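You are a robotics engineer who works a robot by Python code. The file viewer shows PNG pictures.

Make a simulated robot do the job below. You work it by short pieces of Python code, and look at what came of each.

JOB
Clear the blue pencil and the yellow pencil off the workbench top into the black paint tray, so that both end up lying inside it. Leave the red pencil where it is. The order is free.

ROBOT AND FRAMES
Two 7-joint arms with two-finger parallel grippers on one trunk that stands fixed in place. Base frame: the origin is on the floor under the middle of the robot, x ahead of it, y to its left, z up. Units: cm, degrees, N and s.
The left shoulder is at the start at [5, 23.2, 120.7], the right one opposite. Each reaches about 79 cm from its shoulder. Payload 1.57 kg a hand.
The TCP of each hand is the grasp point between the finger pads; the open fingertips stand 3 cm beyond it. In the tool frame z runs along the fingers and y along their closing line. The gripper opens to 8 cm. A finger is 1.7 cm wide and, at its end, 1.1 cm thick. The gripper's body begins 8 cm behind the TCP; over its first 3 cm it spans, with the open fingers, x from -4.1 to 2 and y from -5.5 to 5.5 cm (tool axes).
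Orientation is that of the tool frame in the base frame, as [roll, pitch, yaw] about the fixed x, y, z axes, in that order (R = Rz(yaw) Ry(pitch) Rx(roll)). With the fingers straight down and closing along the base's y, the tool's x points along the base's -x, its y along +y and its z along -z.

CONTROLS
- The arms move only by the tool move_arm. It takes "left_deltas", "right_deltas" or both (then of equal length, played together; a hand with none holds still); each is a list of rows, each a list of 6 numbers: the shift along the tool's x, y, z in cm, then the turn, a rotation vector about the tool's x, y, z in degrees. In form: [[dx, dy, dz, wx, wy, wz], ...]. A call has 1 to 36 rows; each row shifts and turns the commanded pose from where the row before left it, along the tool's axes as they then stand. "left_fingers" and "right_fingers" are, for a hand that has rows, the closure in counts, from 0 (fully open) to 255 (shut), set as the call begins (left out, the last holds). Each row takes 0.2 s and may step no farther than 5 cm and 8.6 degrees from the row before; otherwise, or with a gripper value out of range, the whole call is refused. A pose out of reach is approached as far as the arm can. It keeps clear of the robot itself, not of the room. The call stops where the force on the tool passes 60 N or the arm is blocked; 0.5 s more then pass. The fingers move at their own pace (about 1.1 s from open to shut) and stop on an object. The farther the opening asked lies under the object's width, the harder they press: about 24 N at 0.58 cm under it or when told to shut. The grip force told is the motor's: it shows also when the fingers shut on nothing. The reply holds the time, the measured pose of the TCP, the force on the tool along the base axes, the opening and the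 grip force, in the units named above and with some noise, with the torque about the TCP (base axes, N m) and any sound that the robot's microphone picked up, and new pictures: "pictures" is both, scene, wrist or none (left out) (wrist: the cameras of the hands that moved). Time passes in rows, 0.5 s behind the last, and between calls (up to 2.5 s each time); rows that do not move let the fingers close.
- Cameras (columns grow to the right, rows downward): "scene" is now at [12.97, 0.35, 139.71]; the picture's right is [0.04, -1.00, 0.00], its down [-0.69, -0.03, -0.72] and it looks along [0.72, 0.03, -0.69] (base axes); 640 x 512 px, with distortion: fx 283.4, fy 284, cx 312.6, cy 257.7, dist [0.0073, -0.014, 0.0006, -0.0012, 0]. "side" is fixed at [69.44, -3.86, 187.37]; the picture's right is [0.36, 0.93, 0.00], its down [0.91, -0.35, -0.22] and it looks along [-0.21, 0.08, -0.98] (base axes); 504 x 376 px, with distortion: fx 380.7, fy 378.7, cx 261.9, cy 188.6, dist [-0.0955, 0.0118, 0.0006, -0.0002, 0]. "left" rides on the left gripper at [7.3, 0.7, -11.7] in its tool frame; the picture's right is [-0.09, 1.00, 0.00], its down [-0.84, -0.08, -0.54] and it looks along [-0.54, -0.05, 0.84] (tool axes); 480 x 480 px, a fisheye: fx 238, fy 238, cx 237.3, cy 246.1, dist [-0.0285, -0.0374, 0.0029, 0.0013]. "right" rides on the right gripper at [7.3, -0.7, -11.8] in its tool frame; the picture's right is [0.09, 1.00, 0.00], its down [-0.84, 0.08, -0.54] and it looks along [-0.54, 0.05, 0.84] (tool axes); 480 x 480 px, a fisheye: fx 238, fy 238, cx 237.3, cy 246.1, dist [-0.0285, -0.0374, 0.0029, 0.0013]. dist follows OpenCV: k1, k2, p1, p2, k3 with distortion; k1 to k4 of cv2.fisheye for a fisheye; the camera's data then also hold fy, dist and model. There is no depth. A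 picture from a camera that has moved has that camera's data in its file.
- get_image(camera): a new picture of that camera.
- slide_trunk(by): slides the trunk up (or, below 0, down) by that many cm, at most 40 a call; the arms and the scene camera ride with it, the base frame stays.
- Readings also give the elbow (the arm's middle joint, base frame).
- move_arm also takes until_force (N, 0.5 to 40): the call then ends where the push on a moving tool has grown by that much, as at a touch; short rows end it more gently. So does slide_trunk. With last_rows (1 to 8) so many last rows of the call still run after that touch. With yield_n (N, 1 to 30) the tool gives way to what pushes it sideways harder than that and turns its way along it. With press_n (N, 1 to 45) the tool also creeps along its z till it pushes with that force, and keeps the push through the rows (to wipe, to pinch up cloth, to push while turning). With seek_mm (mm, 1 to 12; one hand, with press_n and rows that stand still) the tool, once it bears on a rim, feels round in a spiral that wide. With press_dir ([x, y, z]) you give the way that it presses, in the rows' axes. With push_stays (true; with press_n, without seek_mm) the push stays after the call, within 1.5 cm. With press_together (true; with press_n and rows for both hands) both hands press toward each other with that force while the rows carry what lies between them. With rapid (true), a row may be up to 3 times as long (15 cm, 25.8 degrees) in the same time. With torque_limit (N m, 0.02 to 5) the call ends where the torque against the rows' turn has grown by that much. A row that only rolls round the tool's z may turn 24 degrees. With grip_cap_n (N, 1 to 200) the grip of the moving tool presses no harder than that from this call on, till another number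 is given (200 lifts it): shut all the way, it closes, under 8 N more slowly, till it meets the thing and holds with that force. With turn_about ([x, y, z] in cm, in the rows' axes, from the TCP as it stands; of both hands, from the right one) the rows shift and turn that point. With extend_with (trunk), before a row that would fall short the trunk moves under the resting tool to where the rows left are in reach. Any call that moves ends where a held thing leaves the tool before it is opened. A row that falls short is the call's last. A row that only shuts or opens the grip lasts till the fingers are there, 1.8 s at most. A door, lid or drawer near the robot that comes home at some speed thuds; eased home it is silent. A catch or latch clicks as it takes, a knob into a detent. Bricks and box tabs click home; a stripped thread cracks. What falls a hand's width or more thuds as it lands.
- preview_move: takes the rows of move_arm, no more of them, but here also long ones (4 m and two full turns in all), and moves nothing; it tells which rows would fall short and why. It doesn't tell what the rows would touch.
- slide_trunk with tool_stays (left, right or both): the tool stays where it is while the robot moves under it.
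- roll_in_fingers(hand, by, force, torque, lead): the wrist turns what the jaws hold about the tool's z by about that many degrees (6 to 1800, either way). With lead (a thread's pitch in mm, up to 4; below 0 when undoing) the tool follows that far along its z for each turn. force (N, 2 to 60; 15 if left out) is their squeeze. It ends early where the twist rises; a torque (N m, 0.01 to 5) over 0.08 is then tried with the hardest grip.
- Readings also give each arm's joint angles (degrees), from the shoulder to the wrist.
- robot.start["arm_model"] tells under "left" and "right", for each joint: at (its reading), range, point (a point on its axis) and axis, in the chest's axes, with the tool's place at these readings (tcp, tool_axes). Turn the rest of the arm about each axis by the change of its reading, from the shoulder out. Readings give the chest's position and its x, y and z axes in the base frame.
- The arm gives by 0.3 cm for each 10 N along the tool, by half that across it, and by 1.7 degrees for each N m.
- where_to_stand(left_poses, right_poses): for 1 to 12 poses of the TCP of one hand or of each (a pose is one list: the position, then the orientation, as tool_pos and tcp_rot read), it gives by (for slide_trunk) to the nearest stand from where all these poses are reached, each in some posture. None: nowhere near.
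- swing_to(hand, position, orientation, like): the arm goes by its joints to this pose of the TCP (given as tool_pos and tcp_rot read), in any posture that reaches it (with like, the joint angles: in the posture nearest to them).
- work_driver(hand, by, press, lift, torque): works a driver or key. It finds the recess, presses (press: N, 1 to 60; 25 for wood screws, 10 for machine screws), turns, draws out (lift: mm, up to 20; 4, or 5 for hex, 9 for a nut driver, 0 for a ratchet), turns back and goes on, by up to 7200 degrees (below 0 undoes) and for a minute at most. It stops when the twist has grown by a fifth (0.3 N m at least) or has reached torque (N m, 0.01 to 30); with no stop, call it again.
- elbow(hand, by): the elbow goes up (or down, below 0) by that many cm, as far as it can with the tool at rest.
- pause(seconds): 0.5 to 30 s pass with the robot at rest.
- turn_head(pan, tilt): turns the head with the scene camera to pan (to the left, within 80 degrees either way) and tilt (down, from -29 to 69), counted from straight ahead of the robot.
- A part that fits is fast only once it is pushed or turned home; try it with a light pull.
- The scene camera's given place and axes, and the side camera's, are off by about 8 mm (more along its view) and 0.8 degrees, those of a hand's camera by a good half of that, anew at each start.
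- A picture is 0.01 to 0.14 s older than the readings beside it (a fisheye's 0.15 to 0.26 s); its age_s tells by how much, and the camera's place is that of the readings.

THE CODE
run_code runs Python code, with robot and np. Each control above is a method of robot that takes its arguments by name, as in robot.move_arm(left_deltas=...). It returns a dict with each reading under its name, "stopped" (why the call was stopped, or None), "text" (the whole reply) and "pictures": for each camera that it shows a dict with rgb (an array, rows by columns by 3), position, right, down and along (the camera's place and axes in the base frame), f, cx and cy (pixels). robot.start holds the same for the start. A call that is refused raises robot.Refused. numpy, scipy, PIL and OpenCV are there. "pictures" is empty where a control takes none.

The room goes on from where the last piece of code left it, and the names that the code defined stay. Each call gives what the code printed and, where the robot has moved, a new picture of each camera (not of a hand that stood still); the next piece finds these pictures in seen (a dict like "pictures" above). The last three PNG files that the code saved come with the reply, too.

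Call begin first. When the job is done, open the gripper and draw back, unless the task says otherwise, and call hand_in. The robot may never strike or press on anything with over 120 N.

Request:
begin()

```text
The code runs in /workdir/runs/start0.
t: 0.0
left_tool_pos: [34.12, 22.77, 121.98]
left_tcp_rot: [180.0, 0.0, 179.9]
left_ft_force: [-0.3, -0.4, -0.9]
left_ft_torque: [0.01, 0.0, 0.0]
left_finger_gap: 8.0
left_grasp_force: 0.0
left_joint angles: [-20.8, 135.0, 49.2, 109.5, -44.5, 91.8, -132.2]
left_elbow: [13.77, 42.77, 140.77]
right_tool_pos: [33.8, -8.14, 123.61]
right_tcp_rot: [179.9, 0.1, 179.8]
right_ft_force: [0.0, 0.4, 0.3]
right_ft_torque: [-0.02, 0.0, 0.0]
right_finger_gap: 7.99
right_grasp_force: 0.1
right_joint angles: [113.9, 24.7, -70.4, 100.0, -61.1, 113.1, -94.6]
right_elbow: [30.14, -33.9, 132.39]
trunk travel left (down, up): [-37.5, 6.8]
chest position: [-0.09, 0.05, 120.57]
chest axes: [[1.0, 0.0, 0.0], [0.0, 1.0, 0.0], [0.0, 0.0, 1.0]]
head pan, tilt: [2.2, 43.9]
at 0 s; pictures: scene, right, left, side
```

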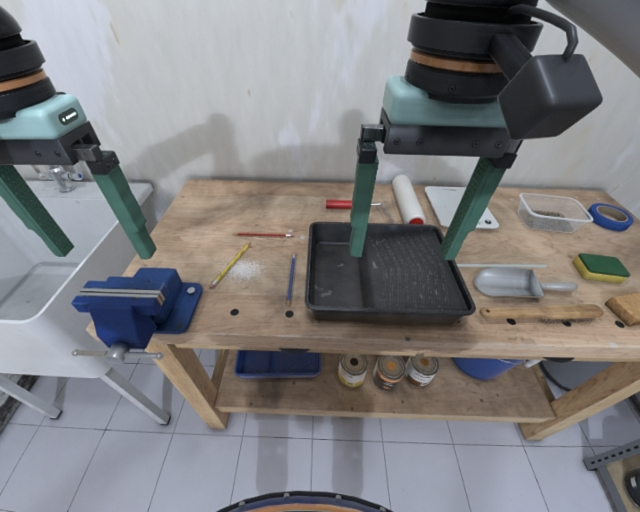

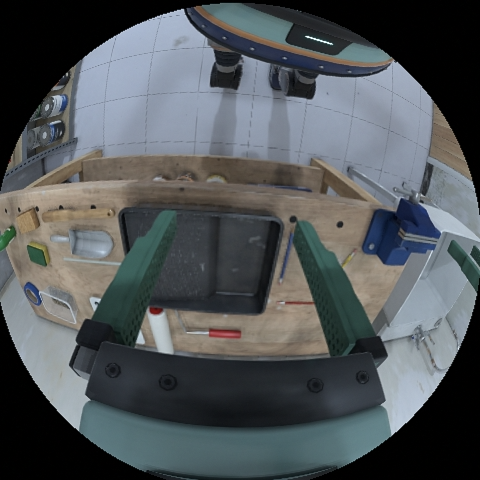

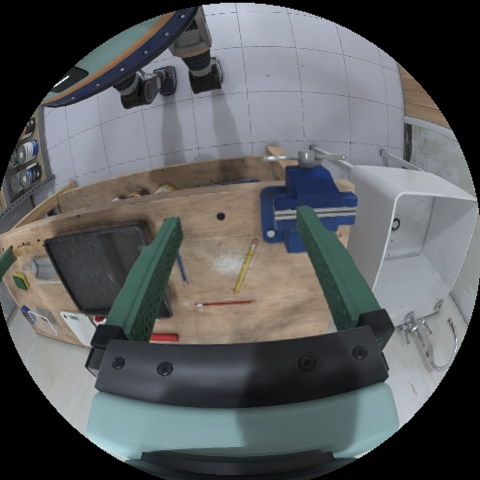

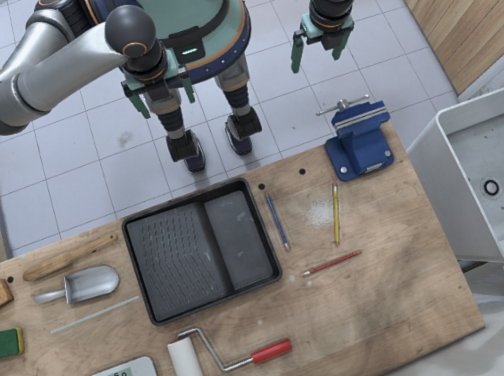

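```python
import cv2, numpy as np
from PIL import Image
S=robot.start
print(S.keys())
for k,p in S['pictures'].items():
    print(k,{a:(b if a!='rgb' else b.shape) for a,b in p.items()})
print(S['arm_model'])
def crop(p,box,sc,name):
    im=Image.fromarray(p['rgb']).crop(box); im=im.resize((im.width*sc,im.height*sc),Image.BICUBIC); im.save(name)
crop(S['pictures']['scene'],(180,190,400,340),5,'a.png')
crop(S['pictures']['side'],(200,150,400,310),5,'b.png')
crop(S['pictures']['left'],(130,190,300,330),6,'c.png')
```

```text
dict_keys(['stopped', 'text', 't', 'left_tool_pos', 'left_tcp_rot', 'left_ft_force', 'left_ft_torque', 'left_finger_gap', 'left_grasp_force', 'left_joint angles', 'left_elbow', 'right_tool_pos', 'right_tcp_rot', 'right_ft_force', 'right_ft_torque', 'right_finger_gap', 'right_grasp_force', 'right_joint angles', 'right_elbow', 'trunk travel left (down, up)', 'chest position', 'chest axes', 'head pan, tilt', 'pictures', 'arm_model'])
scene {'position': array([ 12.97,   0.35, 139.71]), 'right': array([ 0.0392, -0.9992,  0.    ]), 'down': array([-0.6924, -0.0272, -0.721 ]), 'along': array([ 0.7204,  0.0283, -0.693 ]), 'f': 283.4, 'cx': 312.6, 'cy': 257.7, 'fy': 284.0, 'dist': array([ 0.0073, -0.014 ,  0.0006, -0.0012,  0.    ]), 'model': 'radial', 'age_s': 0.034, 'rgb': (512, 640, 3)}
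right {'position': array([ 26.51,  -8.73, 135.39]), 'right': array([-0.0897,  0.9959,  0.0021]), 'down': array([0.8363, 0.0741, 0.5433]), 'along': array([ 0.541 ,  0.0505, -0.8396]), 'f': 238.0, 'cx': 237.3, 'cy': 246.1, 'fy': 238.0, 'dist': array([-0.0285, -0.0374,  0.0029,  0.0013]), 'model': 'fisheye', 'age_s': 0.22, 'rgb': (480, 480, 3)}
left {'position': array([ 26.87,  23.5 , 133.85]), 'right': array([ 9.260e-02,  9.957e-01, -8.000e-04]), 'down': array([ 0.8367, -0.0774,  0.5421]), 'along': array([ 0.5397, -0.0509, -0.8403]), 'f': 238.0, 'cx': 237.3, 'cy': 246.1, 'fy': 238.0, 'dist': array([-0.0285, -0.0374,  0.0029,  0.0013]), 'model': 'fisheye', 'age_s': 0.234, 'rgb': (480, 480, 3)}
side {'position': array([ 69.44,  -3.86, 187.37]), 'right': array([0.3584, 0.9336, 0.    ]), 'down': array([ 0.9107, -0.3497, -0.2198]), 'along': array([-0.2052,  0.0788, -0.9755]), 'f': 380.7, 'cx': 261.9, 'cy': 188.6, 'fy': 378.7, 'dist': array([-0.0955,  0.0118,  0.0006, -0.0002,  0.    ]), 'model': 'radial', 'age_s': 0.074, 'rgb': (376, 504, 3)}
{'left': {'at': [-20.8, 134.96, 49.18, 109.52, -44.54, 91.83, -132.21], 'range': [[-66.0, 170.0], [-23.0, 147.0], [-147.0, 147.0], [2.0, 144.0], [-164.0, 164.0], [-115.0, 115.0], [-172.0, 172.0]], 'point': [[5.0, 16.77, 0.0], [5.0, 23.21, 0.0], [7.22, 29.46, 5.84], [13.99, 42.98, 19.99], [21.12, 37.2, 21.71], [34.13, 22.85, 22.33], [34.14, 22.85, 16.83]], 'axis': [[0.0, -1.0, 0.0], [0.9348, 0.0, -0.3551], [-0.2509, -0.7076, -0.6606], [0.5432, 0.4619, -0.7012], [-0.6713, 0.7404, -0.0323], [0.7408, 0.6717, -0.0002], [-0.0001, 0.0005, 1.0]], 'slides': [False, False, False, False, False, False, False], 'tcp': [34.14, 22.84, 1.33], 'tool_axes': [[-1.0, 0.0003, -0.0001], [0.0003, 1.0, -0.0005], [0.0001, -0.0005, -1.0]]}, 'right': {'at': [113.95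, 24.67, -70.44, 100.02, -61.14, 113.08, -94.63], 'range': [[-66.0, 170.0], [-23.0, 147.0], [-147.0, 147.0], [2.0, 144.0], [-164.0, 164.0], [-115.0, 115.0], [-172.0, 172.0]], 'point': [[5.0, -16.77, 0.0], [5.0, -23.21, 0.0], [12.34, -26.9, 3.26], [29.9, -33.79, 11.79], [32.31, -25.96, 16.28], [33.77, -8.21, 23.92], [33.78, -8.2, 18.42]], 'axis': [[0.0, -1.0, 0.0], [0.4059, 0.0, -0.9139], [0.8305, -0.4174, 0.3689], [-0.5102, -0.3043, 0.8044], [0.0756, 0.9158, 0.3944], [-0.9966, 0.0826, -0.0008], [0.001, 0.0024, -1.0]], 'slides': [False, False, False, False, False, False, False], 'tcp': [33.79, -8.16, 2.92], 'tool_axes': [[-1.0, 0.0019, -0.001], [0.0019, 1.0, 0.0024], [0.001, 0.0024, -1.0]]}}
at 0 s; pictures: a.png, b.png, c.png
```

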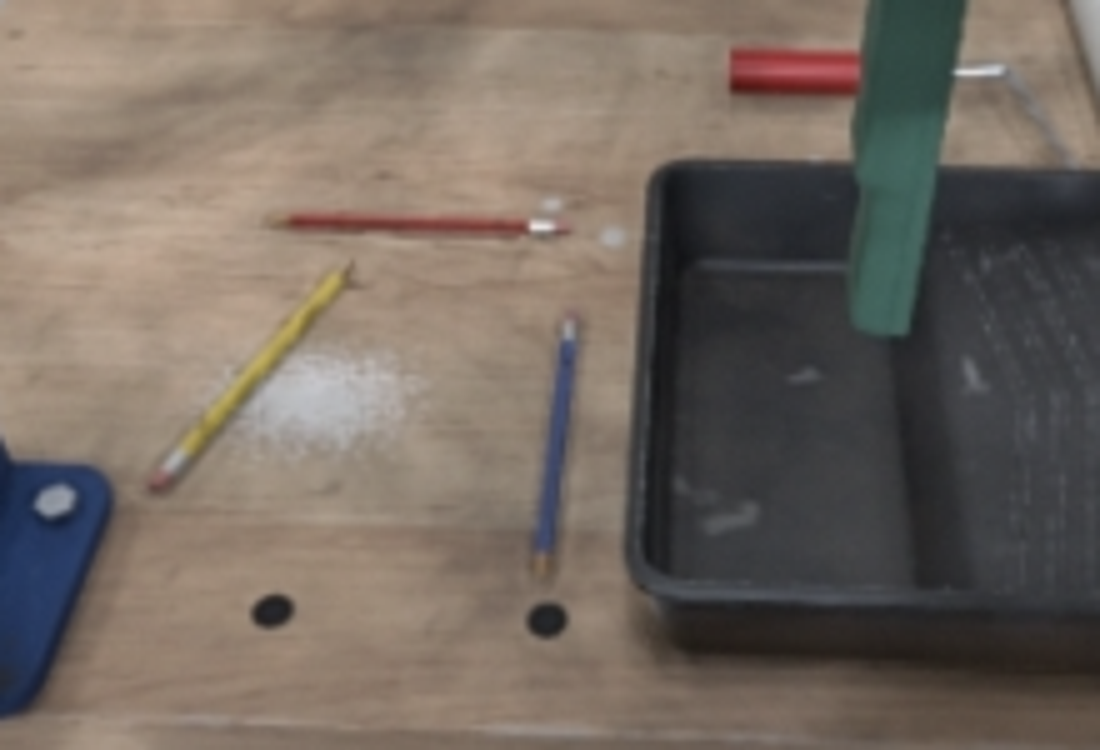

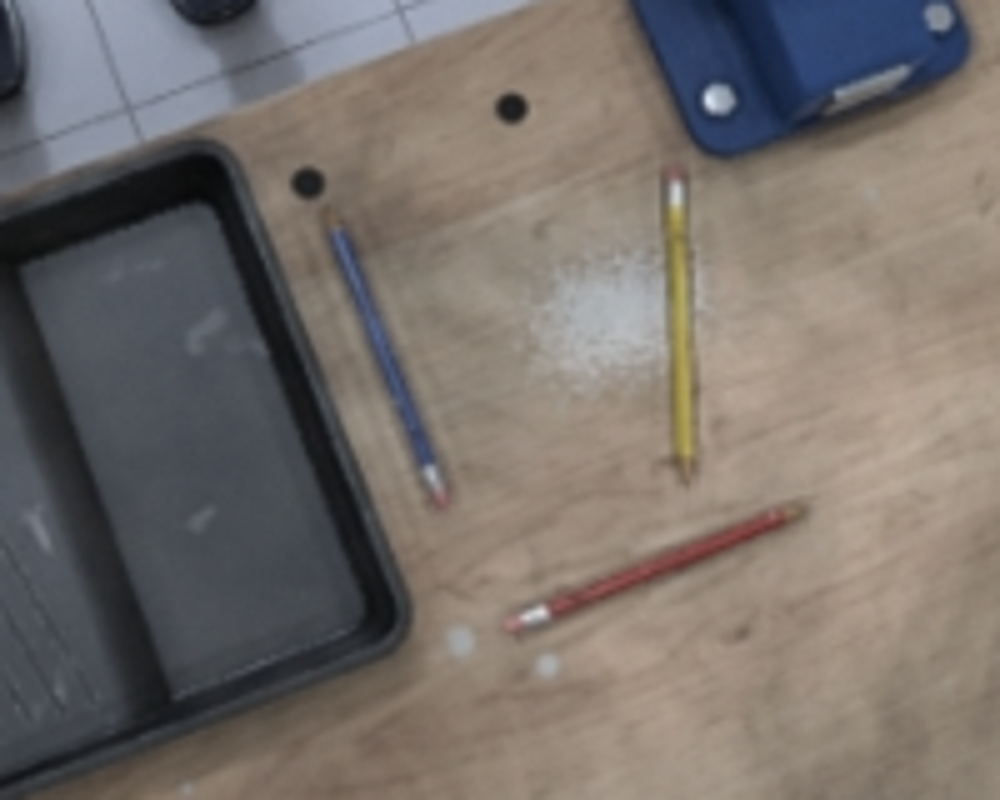

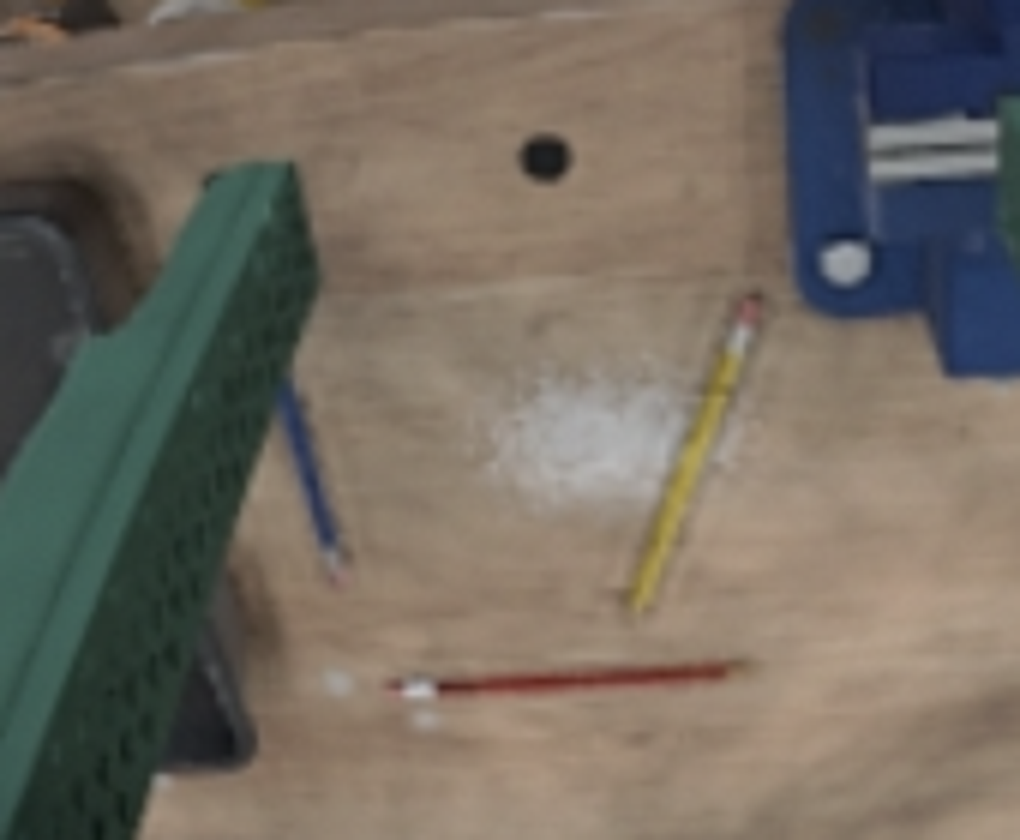

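```python
from scipy.spatial.transform import Rotation as Rot
def KK(p): return np.array([[p['f'],0,p['cx']],[0,p.get('fy',p['f']),p['cy']],[0,0,1.]])
def RR(p): return np.array([p['right'],p['down'],p['along']]).T
def ray(p,uv):
    pt=np.array(uv,float).reshape(1,1,2)
    if p['model']=='fisheye': n=cv2.fisheye.undistortPoints(pt,KK(p),np.array(p['dist'],float))
    else: n=cv2.undistortPoints(pt,KK(p),np.array(p['dist'],float))
    d=RR(p)@np.array([*n.ravel(),1]); return np.array(p['position']),d/np.linalg.norm(d)
def proj(p,X):
    X=np.atleast_2d(np.array(X,float)); c=(X-p['position'])@RR(p)
    if p['model']=='fisheye': u,_=cv2.fisheye.projectPoints(c.reshape(-1,1,3),np.zeros(3),np.zeros(3),KK(p),np.array(p['dist'],float))
    else: u,_=cv2.projectPoints(c.reshape(-1,1,3),np.zeros(3),np.zeros(3),KK(p),np.array(p['dist'],float))
    return u.reshape(-1,2)
def tri(obs):
    A=np.zeros((3,3));b=np.zeros(3);rs=[]
    for p,uv in obs:
        o,d=ray(p,uv);M=np.eye(3)-np.outer(d,d);A+=M;b+=M@o;rs.append((o,M))
    X=np.linalg.solve(A,b); return X.round(2),[round(float(np.linalg.norm(M@(X-o))),2) for o,M in rs]
def onz(p,uv,z):
    o,d=ray(p,uv); return (o+d*(z-o[2])/d[2]).round(2)
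P=S['pictures']
def cc(box,sc,u,v): return (box[0]+(u+.5)/sc-.5,box[1]+(v+.5)/sc-.5)
a=lambda u,v:(P['scene'],cc((180,190),5,u,v))
b=lambda u,v:(P['side'],cc((200,150),5,u,v))
c=lambda u,v:(P['left'],cc((130,190),6,u,v))
pts={'y_er':[a(156,488),b(675,168),c(752,298)],'y_tip':[a(352,265),b(687,484),c(635,618)],
'b_er':[a(572,314),b(443,506),c(341,586)],'b_tip':[a(540,582),b(326,208)],
'r_er':[a(570,229),b(506,628),c(388,687)],'r_tip':[a(265,220),b(808,509),c(750,665)],
'hole1':[a(272,610),b(511,107),c(545,158)],'hole2':[a(547,620),b(308,183)],
'tray_far':[a(660,168),b(400,635)],'tray_near':[a(638,585),b(225,148)],
'floor_far':[a(688,265),b(362,620)],'spot':[a(803,375),b(201,518)],'spot2':[a(735,517),b(205,330)],'bolt':[a(55,502),b(718,99),c(845,263)]}
for k,v in pts.items(): print(k,*tri(v))
```

```text
y_er [54.17 24.27 89.37] [1.1, 1.6, 0.56]
y_tip [69.98 18.36 89.27] [1.2, 1.73, 0.64]
b_er [66.65  6.1  89.53] [1.2, 1.66, 0.48]
b_tip [49.72  5.84 89.67] [1.35, 1.35]
r_er [73.46  6.79 89.4 ] [1.27, 1.63, 0.46]
r_tip [73.24 23.53 89.57] [1.43, 1.65, 0.38]
hole1 [47.96 17.45 89.05] [1.14, 1.61, 0.53]
hole2 [48.04  5.44 89.29] [1.31, 1.31]
tray_far [71.59  1.35 95.55] [1.56, 1.56]
tray_near [46.08  1.57 94.62] [1.13, 1.13]
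floor_far [ 7.036e+01 -6.000e-02  9.009e+01] [1.44, 1.44]
spot [62.75 -5.92 89.69] [1.36, 1.36]
spot2 [53.67 -2.46 89.6 ] [1.24, 1.24]
bolt [51.76 27.46 91.28] [1.11, 1.67, 0.59]
at 0 s; pictures: none, as the robot has not moved
```

```python
st={'last':S}
def Rm(rpy): return Rot.from_euler('xyz',rpy,degrees=True)
def pose(h='left'):
    r=st['last']; return np.array(r[h+'_tool_pos'],float),Rm(r[h+'_tcp_rot'])
def ori(yaw=0,tilt=0):
    # fingers down, leaning forward (tips away from the robot) by tilt, heading yaw
    return Rot.from_euler('z',yaw,degrees=True)*Rot.from_euler('y',-tilt,degrees=True)*Rm([180,0,180])
def rpy(R): return R.as_euler('xyz',degrees=True).round(2).tolist()
def rows_to(p1,R1,h='left',step=2.5,astep=5,p0=None,R0=None):
    if p0 is None: p0,R0=pose(h)
    p1=np.array(p1,float); R1=R0 if R1 is None else R1
    rv=(R0.inv()*R1).as_rotvec()
    n=max(1,int(np.ceil(max(np.linalg.norm(p1-p0)/step,np.degrees(np.linalg.norm(rv))/astep))))
    rows=[]
    for i in range(n):
        Ri=R0*Rot.from_rotvec(rv*i/n)
        rows.append([*Ri.inv().apply((p1-p0)/n),*np.degrees(rv/n)])
    return [[float(x) for x in r] for r in rows]
def show(r,h='left'):
    print('stopped',r['stopped'],'| pos',r[h+'_tool_pos'],'rot',r[h+'_tcp_rot'],'F',r[h+'_ft_force'],'gap',r[h+'_finger_gap'],'grip',r[h+'_grasp_force'],'elbow',r[h+'_elbow'],'J',r[h+'_joint angles'])
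def go(p1,R1=None,h='left',fing=None,step=2.5,astep=5,**kw):
    rows=rows_to(p1,R1,h,step,astep)
    a={h+'_deltas':rows}
    if fing is not None: a[h+'_fingers']=fing
    r=robot.move_arm(**a,**kw); st['last']=r; show(r,h); return r
for tilt in (0,10,20):
    poses=[[62,21.3,92.2]+rpy(ori(-20,tilt)),[58,6,92.2]+rpy(ori(0,tilt)),[58,-4,93.5]+rpy(ori(0,tilt)),[58,-4,104]+rpy(ori(0,tilt)),[62,21.3,104]+rpy(ori(-20,tilt))]
    print(tilt,ori(0,tilt).apply([0,0,1]),robot.where_to_stand(left_poses=poses)['text'])
    for q in poses:
        print('   ',q,robot.preview_move(left_deltas=rows_to(q[:3],Rm(q[3:])))['text'])
```

```text
0 [ 1.49975978e-32  1.22464680e-16 -1.00000000e+00] by: None
    [62, 21.3, 92.2, 180.0, 0.0, 160.0] left hand would fall short: row 11, 12, 13, 14, 15, 16, 17 (row 11: joint 1, 2 at its end (1 is at the shoulder); short by 0.5 cm and 0.0 degrees; another posture of the arm reaches the last pose; with extend_with the robot looks for a place from which the rows are in reach)
    [58, 6, 92.2, 180.0, 0.0, 180.0] left hand would fall short: row 9, 10, 11, 12, 13, 14, 15, 16, 17 (row 9: joint 1, 2 at its end (1 is at the shoulder); short by 1.8 cm and 0.0 degrees; another posture of the arm reaches the last pose; with extend_with the robot looks for a place from which the rows are in reach)
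    [58, -4, 93.5, 180.0, 0.0, 180.0] left hand would fall short: row 8, 9, 10, 11, 12, 13, 14, 15, 16, 17, 18, 19 (row 8: joint 1, 2 at its end (1 is at the shoulder); short by 2.4 cm and 0.0 degrees; no clear posture reaches the last pose from here; it does with the tool turned by [0.0, -30.0, 0.0] degrees about the base axes; with extend_with the robot looks for a place from which the rows are in reach)
    [58, -4, 104, 180.0, 0.0, 180.0] left hand would fall short: row 7, 8, 9, 10, 11, 12, 13, 14, 15, 16, 17 (row 7: joint 1, 2 at its end (1 is at the shoulder); short by 2.4 cm and 0.0 degrees; no clear posture reaches the last pose from here; it does with the tool turned by [0.0, -30.0, 0.0] degrees about the base axes; with extend_with the robot looks for a place from which the rows are in reach)
    [62, 21.3, 104, 180.0, 0.0, 160.0] left hand would fall short: row 10, 11, 12, 13, 14 (row 10: joint 1, 2 at its end (1 is at the shoulder); short by 1.7 cm and 1.0 degrees; another posture of the arm reaches the last pose; with extend_with the robot looks for a place from which the rows are in reach)
10 [ 1.73648178e-01  1.22464680e-16 -9.84807753e-01] by: None
    [62, 21.3, 92.2, 180.0, 10.0, 160.0] left hand would fall short: row 13, 14, 15, 16, 17 (row 13: joint 1, 2 at its end (1 is at the shoulder); short by 2.0 cm and 1.0 degrees; another posture of the arm reaches the last pose; with extend_with the robot looks for a place from which the rows are in reach)
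    [58, 6, 92.2, 180.0, 10.0, 180.0] left hand would fall short: row 10, 11, 12, 13, 14, 15, 16, 17 (row 10: joint 1, 2 at its end (1 is at the shoulder); short by 2.6 cm and 0.0 degrees; another posture of the arm reaches the last pose; with extend_with the robot looks for a place from which the rows are in reach)
    [58, -4, 93.5, 180.0, 10.0, 180.0] left hand would fall short: row 8, 9, 10, 11, 12, 13, 14, 15, 16, 17, 18, 19 (row 8: joint 1, 2 at its end (1 is at the shoulder); short by 1.3 cm and 0.0 degrees; another posture of the arm reaches the last pose; with extend_with the robot looks for a place from which the rows are in reach)
    [58, -4, 104, 180.0, 10.0, 180.0] left hand would fall short: row 7, 8, 9, 10, 11, 12, 13, 14, 15, 16, 17 (row 7: joint 1, 2 at its end (1 is at the shoulder); short by 1.6 cm and 0.0 degrees; another posture of the arm reaches the last pose; with extend_with the robot looks for a place from which the rows are in reach)
    [62, 21.3, 104, 180.0, 10.0, 160.0] left hand would fall short: row 11, 12, 13, 14 (row 11: joint 1, 2 at its end (1 is at the shoulder); short by 0.4 cm and 0.0 degrees; another posture of the arm reaches the last pose; with extend_with the robot looks for a place from which the rows are in reach)
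20 [ 3.42020143e-01  1.22464680e-16 -9.39692621e-01] by: 0.0
    [62, 21.3, 92.2, 180.0, 20.0, 160.0] left hand would fall short: row 14, 15, 16, 17 (row 14: joint 1, 2 at its end (1 is at the shoulder); short by 1.2 cm and 1.0 degrees; another posture of the arm reaches the last pose; with extend_with the robot looks for a place from which the rows are in reach)
    [58, 6, 92.2, 180.0, 20.0, 180.0] left hand would fall short: row 10, 11, 12, 13, 14, 15, 16, 17 (row 10: joint 1, 2 at its end (1 is at the shoulder); short by 1.3 cm and 1.0 degrees; another posture of the arm reaches the last pose; with extend_with the robot looks for a place from which the rows are in reach)
    [58, -4, 93.5, 180.0, 20.0, 180.0] left hand would fall short: row 8, 9, 10, 11, 12, 13, 14, 15, 16, 17, 18, 19 (row 8: joint 1, 2 at its end (1 is at the shoulder); short by 0.4 cm and 0.0 degrees; another posture of the arm reaches the last pose; with extend_with the robot looks for a place from which the rows are in reach)
    [58, -4, 104, 180.0, 20.0, 180.0] left hand would fall short: row 7, 8, 9, 10, 11, 12, 13, 14, 15, 16, 17 (row 7: joint 1, 2 at its end (1 is at the shoulder); short by 0.7 cm and 0.0 degrees; another posture of the arm reaches the last pose; with extend_with the robot looks for a place from which the rows are in reach)
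    [62, 21.3, 104, 180.0, 20.0, 160.0] left hand would fall short: row 13, 14 (row 13: joint 1, 2 at its end (1 is at the shoulder); short by 0.7 cm and 0.0 degrees; another posture of the arm reaches the last pose; with extend_with the robot looks for a place from which the rows are in reach)
at 0 s; pictures: scene, side
```

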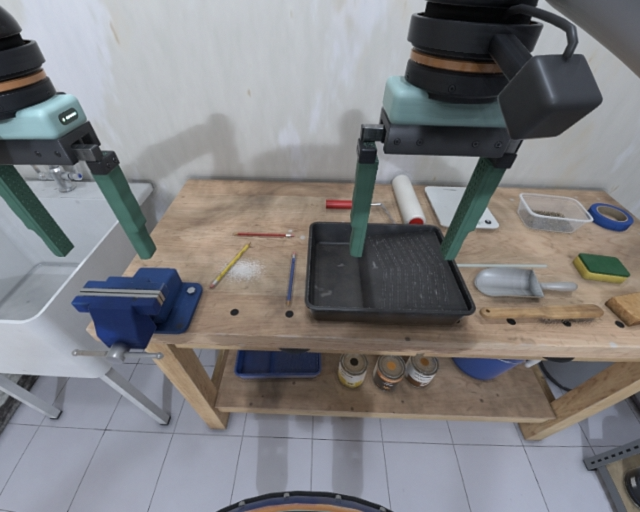

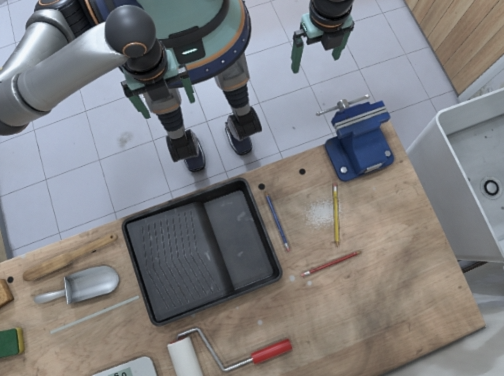

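```python
from scipy.optimize import least_squares
AM=S['arm_model']
def fk(q,h='left',chest=None):
    m=AM[h]; chest=np.array(st['last']['chest position'] if chest is None else chest)
    R=np.eye(3);t=np.zeros(3);pts=[]
    for i in range(7):
        p=np.array(m['point'][i]);ax=np.array(m['axis'][i]);ax=ax/np.linalg.norm(ax)
        pts.append(R@p+t+chest)
        Ri=Rot.from_rotvec(ax*np.radians(q[i]-m['at'][i])).as_matrix()
        t=R@(p-Ri@p)+t;R=R@Ri
    return R@np.array(m['tcp'])+t+chest,Rot.from_matrix(R@np.array(m['tool_axes']).T),np.array(pts)
def ik(p,R,q0,h='left',chest=None,w=0.003):
    rg=np.array(AM[h]['range'])
    q0=np.clip(q0,rg[:,0]+3,rg[:,1]-3)
    def f(q):
        a,b,_=fk(q,h,chest); return np.r_[a-p,np.degrees((b*R.inv()).as_rotvec())*0.5,w*(q-q0)]
    s=least_squares(f,q0,bounds=(rg[:,0]+2,rg[:,1]-2)); return s.x.round(1),np.linalg.norm(s.fun[:6])
print(fk(S['left_joint angles'])[:1],fk(S['left_joint angles'])[2])
for q0 in ([90,25,60,70,60,90,-90],[90,25,60,70,60,90,90],[70,25,0,70,0,-90,0],[70,25,-60,70,-60,-90,0],S['left_joint angles']):
  print('seed',q0)
  for p,R in [([42,22,118],ori(0,15)),([55,20,108],ori(-20,15)),([61,21.5,92.2],ori(-20,15)),([57,6,92.2],ori(0,15)),([57,-4,93.5],ori(0,20)),([57,-4,104],ori(0,20))]:
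    q,e=ik(np.array(p),R,np.array(q0,float)); print('  ',p,q,round(e,2),fk(q)[2][3].round(1))
```

```text
(array([ 34.05395032,  22.85869831, 121.91405834]),) [[  4.91        16.82       120.57      ]
 [  4.91        23.26       120.57      ]
 [  7.13154892  29.50563675 126.41407752]
 [ 13.90452176  43.01439835 140.57338537]
 [ 21.03246738  37.23208516 142.29412515]
 [ 34.0388544   22.87880706 142.91404805]
 [ 34.05018962  22.87615771 137.41405127]]
seed [90, 25, 60, 70, 60, 90, -90]
   [42, 22, 118] [158.  -21.  145.  101.6  45.3  69.1 135.6] 7.1 [ 16.9  13.8 145.8]
   [55, 20, 108] [129.1 -21.  145.   75.1  55.8  64.3 127.3] 3.31 [ 27.6  13.8 136.9]
   [61, 21.5, 92.2] [103.8 -21.  139.4  62.5  67.6  50.1 126.4] 0.01 [ 32.4  13.9 125.8]
   [57, 6, 92.2] [ 94.8 -21.  145.   34.3  50.   60.  170. ] 8.94 [ 32.9  13.8 121.3]
   [57, -4, 93.5] [ 88.4 -21.  145.   19.2  52.9  59.4 170. ] 14.05 [ 32.8  13.8 118.2]
   [57, -4, 104] [101.8 -21.  145.   21.2  53.3  72.  170. ] 14.89 [ 32.6  13.8 124.7]
seed [90, 25, 60, 70, 60, 90, 90]
   [42, 22, 118] [158.  -21.  145.  101.6  45.3  69.1 135.7] 7.1 [ 16.9  13.8 145.8]
   [55, 20, 108] [129.1 -21.  145.   75.1  55.7  64.3 127.4] 3.31 [ 27.6  13.8 136.9]
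   [61, 21.5, 92.2] [103.8 -21.  139.4  62.4  67.6  50.1 126.4] 0.01 [ 32.4  13.9 125.8]
   [57, 6, 92.2] [ 94.8 -21.  145.   34.3  50.   60.  170. ] 8.94 [ 32.9  13.8 121.3]
   [57, -4, 93.5] [ 88.4 -21.  145.   19.2  52.9  59.4 170. ] 14.05 [ 32.8  13.8 118.2]
   [57, -4, 104] [101.8 -21.  145.   21.2  53.3  72.  170. ] 14.89 [ 32.6  13.8 124.7]
seed [70, 25, 0, 70, 0, -90, 0]
   [42, 22, 118] [  96.    48.1  -60.9  110.5   92.2 -113.    61.3] 0.01 [ 25.7  44.  123.7]
   [55, 20, 108] [  67.7   25.6  -36.6   84.2   54.3 -113.    15.7] 0.0 [ 30.6  34.9 111.8]
   [61, 21.5, 92.2] [ 50.6   4.9  -8.   62.4  13.8 -97.8 -13.8] 0.0 [ 28.9  25.5 103.5]
   [57, 6, 92.2] [  46.3  -13.   -16.8   67.5   -2.  -101.1   20.7] 0.0 [ 26.9  16.1 102.2]
   [57, -4, 93.5] [ 52.1 -21.  -27.   56.   -1.7 -93.6  33.6] 0.0 [ 27.4  11.9 105.3]
   [57, -4, 104] [  64.3  -21.   -27.1   57.9    5.4 -105.7   34.9] 0.0 [ 30.2  11.9 110.4]
seed [70, 25, -60, 70, -60, -90, 0]
   [42, 22, 118] [  48.3  -21.    13.2  110.1  -37.2 -113.   -27.8] 17.52 [ 26.9  13.1 103.6]
   [55, 20, 108] [  67.7   25.6  -36.7   84.2   54.3 -113.    15.7] 0.0 [ 30.6  34.9 111.8]
   [61, 21.5, 92.2] [ 50.5   4.   -6.5  62.4  12.2 -98.  -14.7] 0.0 [ 28.9  25.1 103.4]
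   [57, 6, 92.2] [  45.7  -15.1  -13.6   67.5   -5.7 -100.9   18.4] 0.0 [ 26.5  15.1 102.2]
   [57, -4, 93.5] [ 52.1 -21.  -27.   56.   -1.7 -93.6  33.6] 0.0 [ 27.4  11.9 105.3]
   [57, -4, 104] [  64.3  -21.   -27.1   57.9    5.4 -105.7   34.9] 0.0 [ 30.2  11.9 110.4]
seed [-20.8, 135.0, 49.2, 109.5, -44.5, 91.8, -132.2]
   [42, 22, 118] [ -27.1  137.2   46.9  110.6  -60.2   74.  -129.6] 0.0 [ 16.4  42.2 140.1]
   [55, 20, 108] [ -60.   145.    58.5   84.3  -69.9   66.4 -158.1] 0.0 [ 27.2  38.8 132.2]
   [61, 21.5, 92.2] [ -64.   145.    37.    86.9  -68.4   36.5 -162.5] 7.21 [ 27.9  39.2 130. ]
   [57, 6, 92.2] [ -64.   145.    48.8  104.6  -90.9   42.1 -112.9] 13.71 [ 27.9  38.9 130.3]
   [57, -4, 93.5] [ -64.   145.    54.4  110.4  -99.1   41.4 -102.8] 19.59 [ 27.9  38.8 130.5]
   [57, -4, 104] [ -64.   145.    66.5  107.   -92.7   52.7 -108. ] 16.72 [ 27.9  38.7 130.9]
at 0 s; pictures: none, as the robot has not moved
```

```python
for q0 in ([113.9, 24.7, -70.4, 100.0, -61.1, 113.1, -94.6],[100, 30, -70.4, 80.0, -70, 90, -100],[100, 30, -70.4, 80.0, 100, -90, 60]):
  print('seed',q0)
  for p,R in [([34,23,122],ori(0,0)),([42,22,122],ori(0,15)),([48,22,116],ori(0,15)),([55,20,108],ori(-20,15)),([61,21.5,92.2],ori(-20,15)),([57,6,92.2],ori(0,15)),([57,-4,93.5],ori(0,20)),([57,-4,104],ori(0,20))]:
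    q,e=ik(np.array(p),R,np.array(q0,float)); print('  ',p,q,round(e,2),fk(q)[2][3].round(1))
```

```text
seed [113.9, 24.7, -70.4, 100.0, -61.1, 113.1, -94.6]
   [34, 23, 122] [ 121.6   52.9  -82.4  109.4  -59.1  113.  -115.7] 0.0 [ 21.2  45.6 130.9]
   [42, 22, 122] [ 110.7   48.1  -72.4  105.1  -80.1  110.  -120.7] 0.0 [ 24.4  43.9 128.6]
   [48, 22, 116] [ 105.2   46.1  -80.    98.6  -88.3  100.  -127.3] 0.0 [ 25.9  43.1 126.6]
   [55, 20, 108] [  96.9   39.5  -85.6   84.3  -91.9   85.6 -154.9] 0.0 [ 28.7  40.5 123.6]
   [61, 21.5, 92.2] [  82.8   30.8  -93.6   62.5  -95.5   66.1 -166.9] 0.0 [ 31.   36.6 117.1]
   [57, 6, 92.2] [  85.7   12.7  -99.5   67.6 -102.9   70.5 -121.3] 0.0 [ 34.   27.8 118.1]
   [57, -4, 93.5] [  87.4   -4.1 -102.4   56.  -103.8   69.1 -114.8] 0.0 [ 34.1  19.2 118.8]
   [57, -4, 104] [  97.7   -2.9  -96.6   58.   -97.4   78.5 -117.6] 0.0 [ 34.   19.8 124.3]
seed [100, 30, -70.4, 80.0, -70, 90, -100]
   [34, 23, 122] [ 121.6   52.9  -82.4  109.4  -59.1  113.  -115.7] 0.0 [ 21.2  45.6 130.9]
   [42, 22, 122] [ 110.5   48.1  -72.1  105.1  -80.2  110.2 -120.6] 0.0 [ 24.4  43.9 128.5]
   [48, 22, 116] [ 104.6   46.   -79.1   98.6  -88.7  100.5 -127.3] 0.0 [ 26.   43.1 126.4]
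   [55, 20, 108] [  96.1   39.4  -84.5   84.3  -92.6   86.2 -154.9] 0.0 [ 28.8  40.4 123.3]
   [61, 21.5, 92.2] [  82.    30.8  -92.    62.5  -96.7   66.8 -167. ] 0.0 [ 31.   36.6 116.8]
   [57, 6, 92.2] [  84.9   12.8  -98.1   67.6 -104.1   71.3 -121.5] 0.0 [ 33.9  27.9 117.7]
   [57, -4, 93.5] [  86.4   -3.9 -100.6   56.  -105.6   70.1 -115.1] 0.0 [ 34.1  19.3 118.4]
   [57, -4, 104] [  96.9   -2.8  -95.1   58.   -99.    79.4 -117.7] 0.0 [ 34.   19.8 123.9]
seed [100, 30, -70.4, 80.0, 100, -90, 60]
   [34, 23, 122] [ 121.5   52.8  -82.4  109.4  120.9 -113.    64.3] 0.0 [ 21.3  45.5 130.9]
   [42, 22, 122] [ 109.9   47.9  -71.2  105.1   99.4 -110.6   59.4] 0.0 [ 24.6  43.8 128.4]
   [48, 22, 116] [ 103.    45.7  -77.    98.6   90.3 -101.6   52.7] 0.0 [ 26.2  43.  125.9]
   [55, 20, 108] [ 94.2  39.2 -81.7  84.2  85.8 -87.7  24.9] 0.0 [ 28.9  40.3 122.6]
   [61, 21.5, 92.2] [ 80.1  30.8 -88.2  62.4  80.7 -68.5  12.7] 0.0 [ 30.8  36.6 116.1]
   [57, 6, 92.2] [ 82.3  13.  -93.7  67.5  72.4 -73.8  57.7] 0.0 [ 33.8  28.  116.5]
   [57, -4, 93.5] [ 84.   -3.6 -96.   56.   70.  -72.5  64.1] 0.0 [ 34.   19.4 117.3]
   [57, -4, 104] [ 94.6  -2.7 -91.1  57.9  77.  -81.6  61.8] 0.0 [ 34.1  19.9 122.9]
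at 0 s; pictures: none, as the robot has not moved
```

```python
print(robot.preview_move(right_deltas=rows_to([33,-30,123],None,'right'))['text'])
r=go([33,-30,123],None,'right')
qa=np.array(r['left_joint angles']); qb=np.array([110.5,48.1,-72.1,105.1,-80.2,110.2,-120.6])
for s in np.linspace(0,1,9):
    p,R,pts=fk(qa+(qb-qa)*s); print(p.round(1),R.apply([0,0,1]).round(2),pts[3].round(1))
```

```text
every row is in reach
stopped None | pos [32.91, -30.09, 123.04] rot [179.7, 0.2, 179.9] F [-0.1, -0.3, -0.8] gap 7.99 grip 0.1 elbow [15.44, -48.61, 130.92] J [135.3, 63.8, -96.5, 108.7, -58.2, 114.8, -128.9]
[ 34.2  22.8 122. ] [-0. -0. -1.] [ 14.1  42.9 140.6]
[ 33.9  31.  123.9] [ 0.11 -0.06 -0.99] [  8.1  46.9 137.9]
[ 32.8  36.8 123.3] [ 0.19 -0.15 -0.97] [  4.4  49.9 132.9]
[ 32.7  39.4 120.9] [ 0.22 -0.26 -0.94] [  3.8  51.9 127.2]
[ 34.2  38.7 118.4] [ 0.22 -0.36 -0.91] [  6.2  52.6 122.2]
[ 36.7  35.4 117. ] [ 0.19 -0.4  -0.9 ] [ 10.9  52.  119.4]
[ 39.3  30.6 117.4] [ 0.15 -0.36 -0.92] [ 16.5  50.3 119.6]
[ 41.1  25.7 119.1] [ 0.17 -0.23 -0.96] [ 21.6  47.5 122.8]
[ 42.2  21.9 122. ] [ 0.26  0.   -0.97] [ 24.6  43.8 128.5]
at 2 s; pictures: scene, right, side
```

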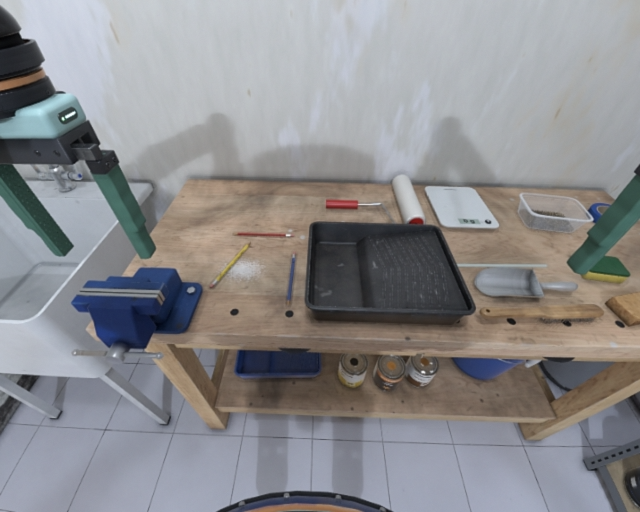

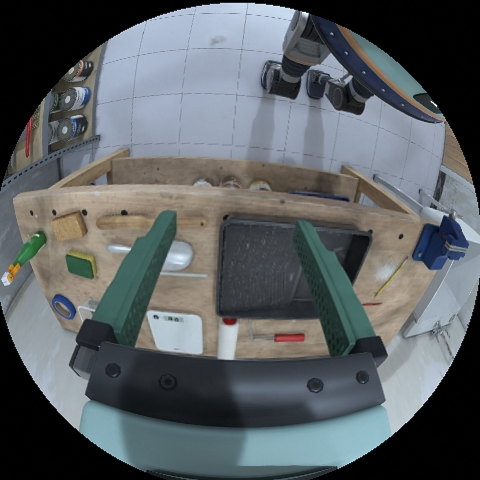

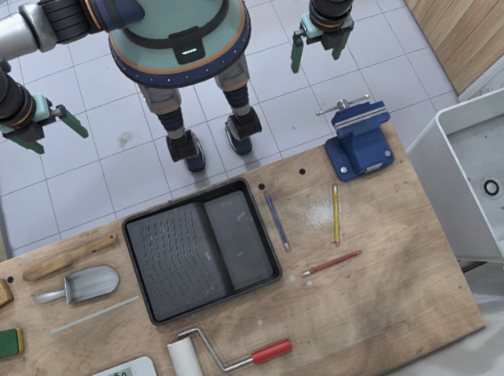

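```python
P0=dict(seen)
r=robot.swing_to(hand='left',position=[42,20,122],orientation=rpy(ori(0,15)),like=qb.tolist()); st['last']=r; show(r); print(r['text'])
```

```text
stopped None | pos [41.93, 20.0, 121.96] rot [179.9, 14.9, -179.8] F [-0.4, -0.2, -0.1] gap 8.0 grip 0.0 elbow [25.66, 42.83, 129.02] J [110.0, 45.0, -71.8, 105.2, -80.3, 110.1, -117.4]
t: 7.2
left_tool_pos: [41.93, 20.0, 121.96]
left_tcp_rot: [179.9, 14.9, -179.8]
left_ft_force: [-0.4, -0.2, -0.1]
left_ft_torque: [0.03, 0.03, 0.03]
left_finger_gap: 8.0
left_grasp_force: 0.0
left_joint angles: [110.0, 45.0, -71.8, 105.2, -80.3, 110.1, -117.4]
left_elbow: [25.66, 42.83, 129.02]
right_tool_pos: [32.87, -30.06, 123.03]
right_tcp_rot: [179.9, 0.1, 179.9]
right_ft_force: [0.2, 0.0, -1.0]
right_ft_torque: [-0.01, -0.01, 0.0]
right_finger_gap: 7.99
right_grasp_force: 0.1
right_joint angles: [135.3, 63.9, -96.7, 109.1, -58.4, 114.6, -128.8]
right_elbow: [15.32, -48.84, 131.12]
trunk travel left (down, up): [-37.5, 6.8]
chest position: [-0.1, 0.15, 120.76]
chest axes: [[1.0, 0.0, 0.0002], [0.0, 1.0, 0.0], [-0.0002, 0.0, 1.0]]
head pan, tilt: [2.2, 43.9]
at 7 s; pictures: scene, left, side
```

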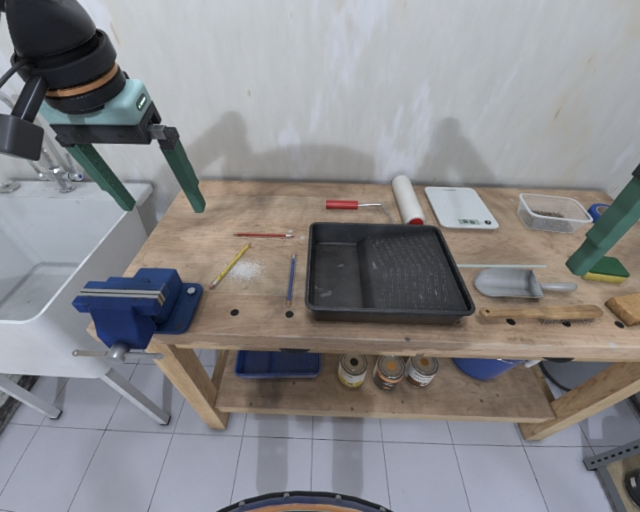

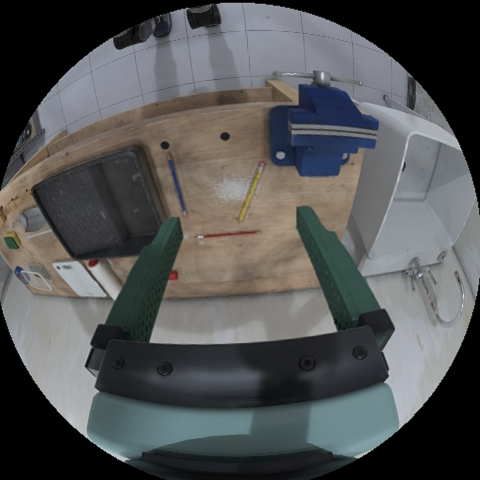

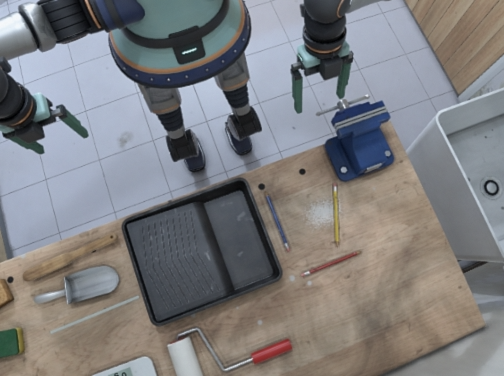

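```python
V=[seen['left']]
r=go([56,18,110],ori(0,15),pictures='wrist'); r=robot.pause(seconds=0.5); st['last']=r
V.append(robot.get_image(camera='left')['pictures']['left'])
r=go([56,5,108],ori(0,15)); r=robot.pause(seconds=0.5); st['last']=r
V.append(robot.get_image(camera='left')['pictures']['left'])
for i,p in enumerate(V): crop(p,(100,40,400,290),4,f'v{i}.png')
```

```text
stopped None | pos [56.06, 17.93, 109.99] rot [179.9, 15.0, 179.7] F [0.6, -0.1, 0.1] gap 8.0 grip 0.0 elbow [30.5, 37.56, 125.4] J [100.5, 32.8, -87.6, 80.0, -93.8, 89.3, -133.2]
stopped None | pos [56.02, 5.05, 108.01] rot [-179.7, 15.0, -179.6] F [0.5, -0.1, 0.7] gap 8.0 grip 0.1 elbow [33.65, 28.07, 125.46] J [99.8, 13.3, -90.1, 70.6, -94.3, 86.9, -122.2]
at 12 s; pictures: scene, left, side, v0.png, v1.png, v2.png
```

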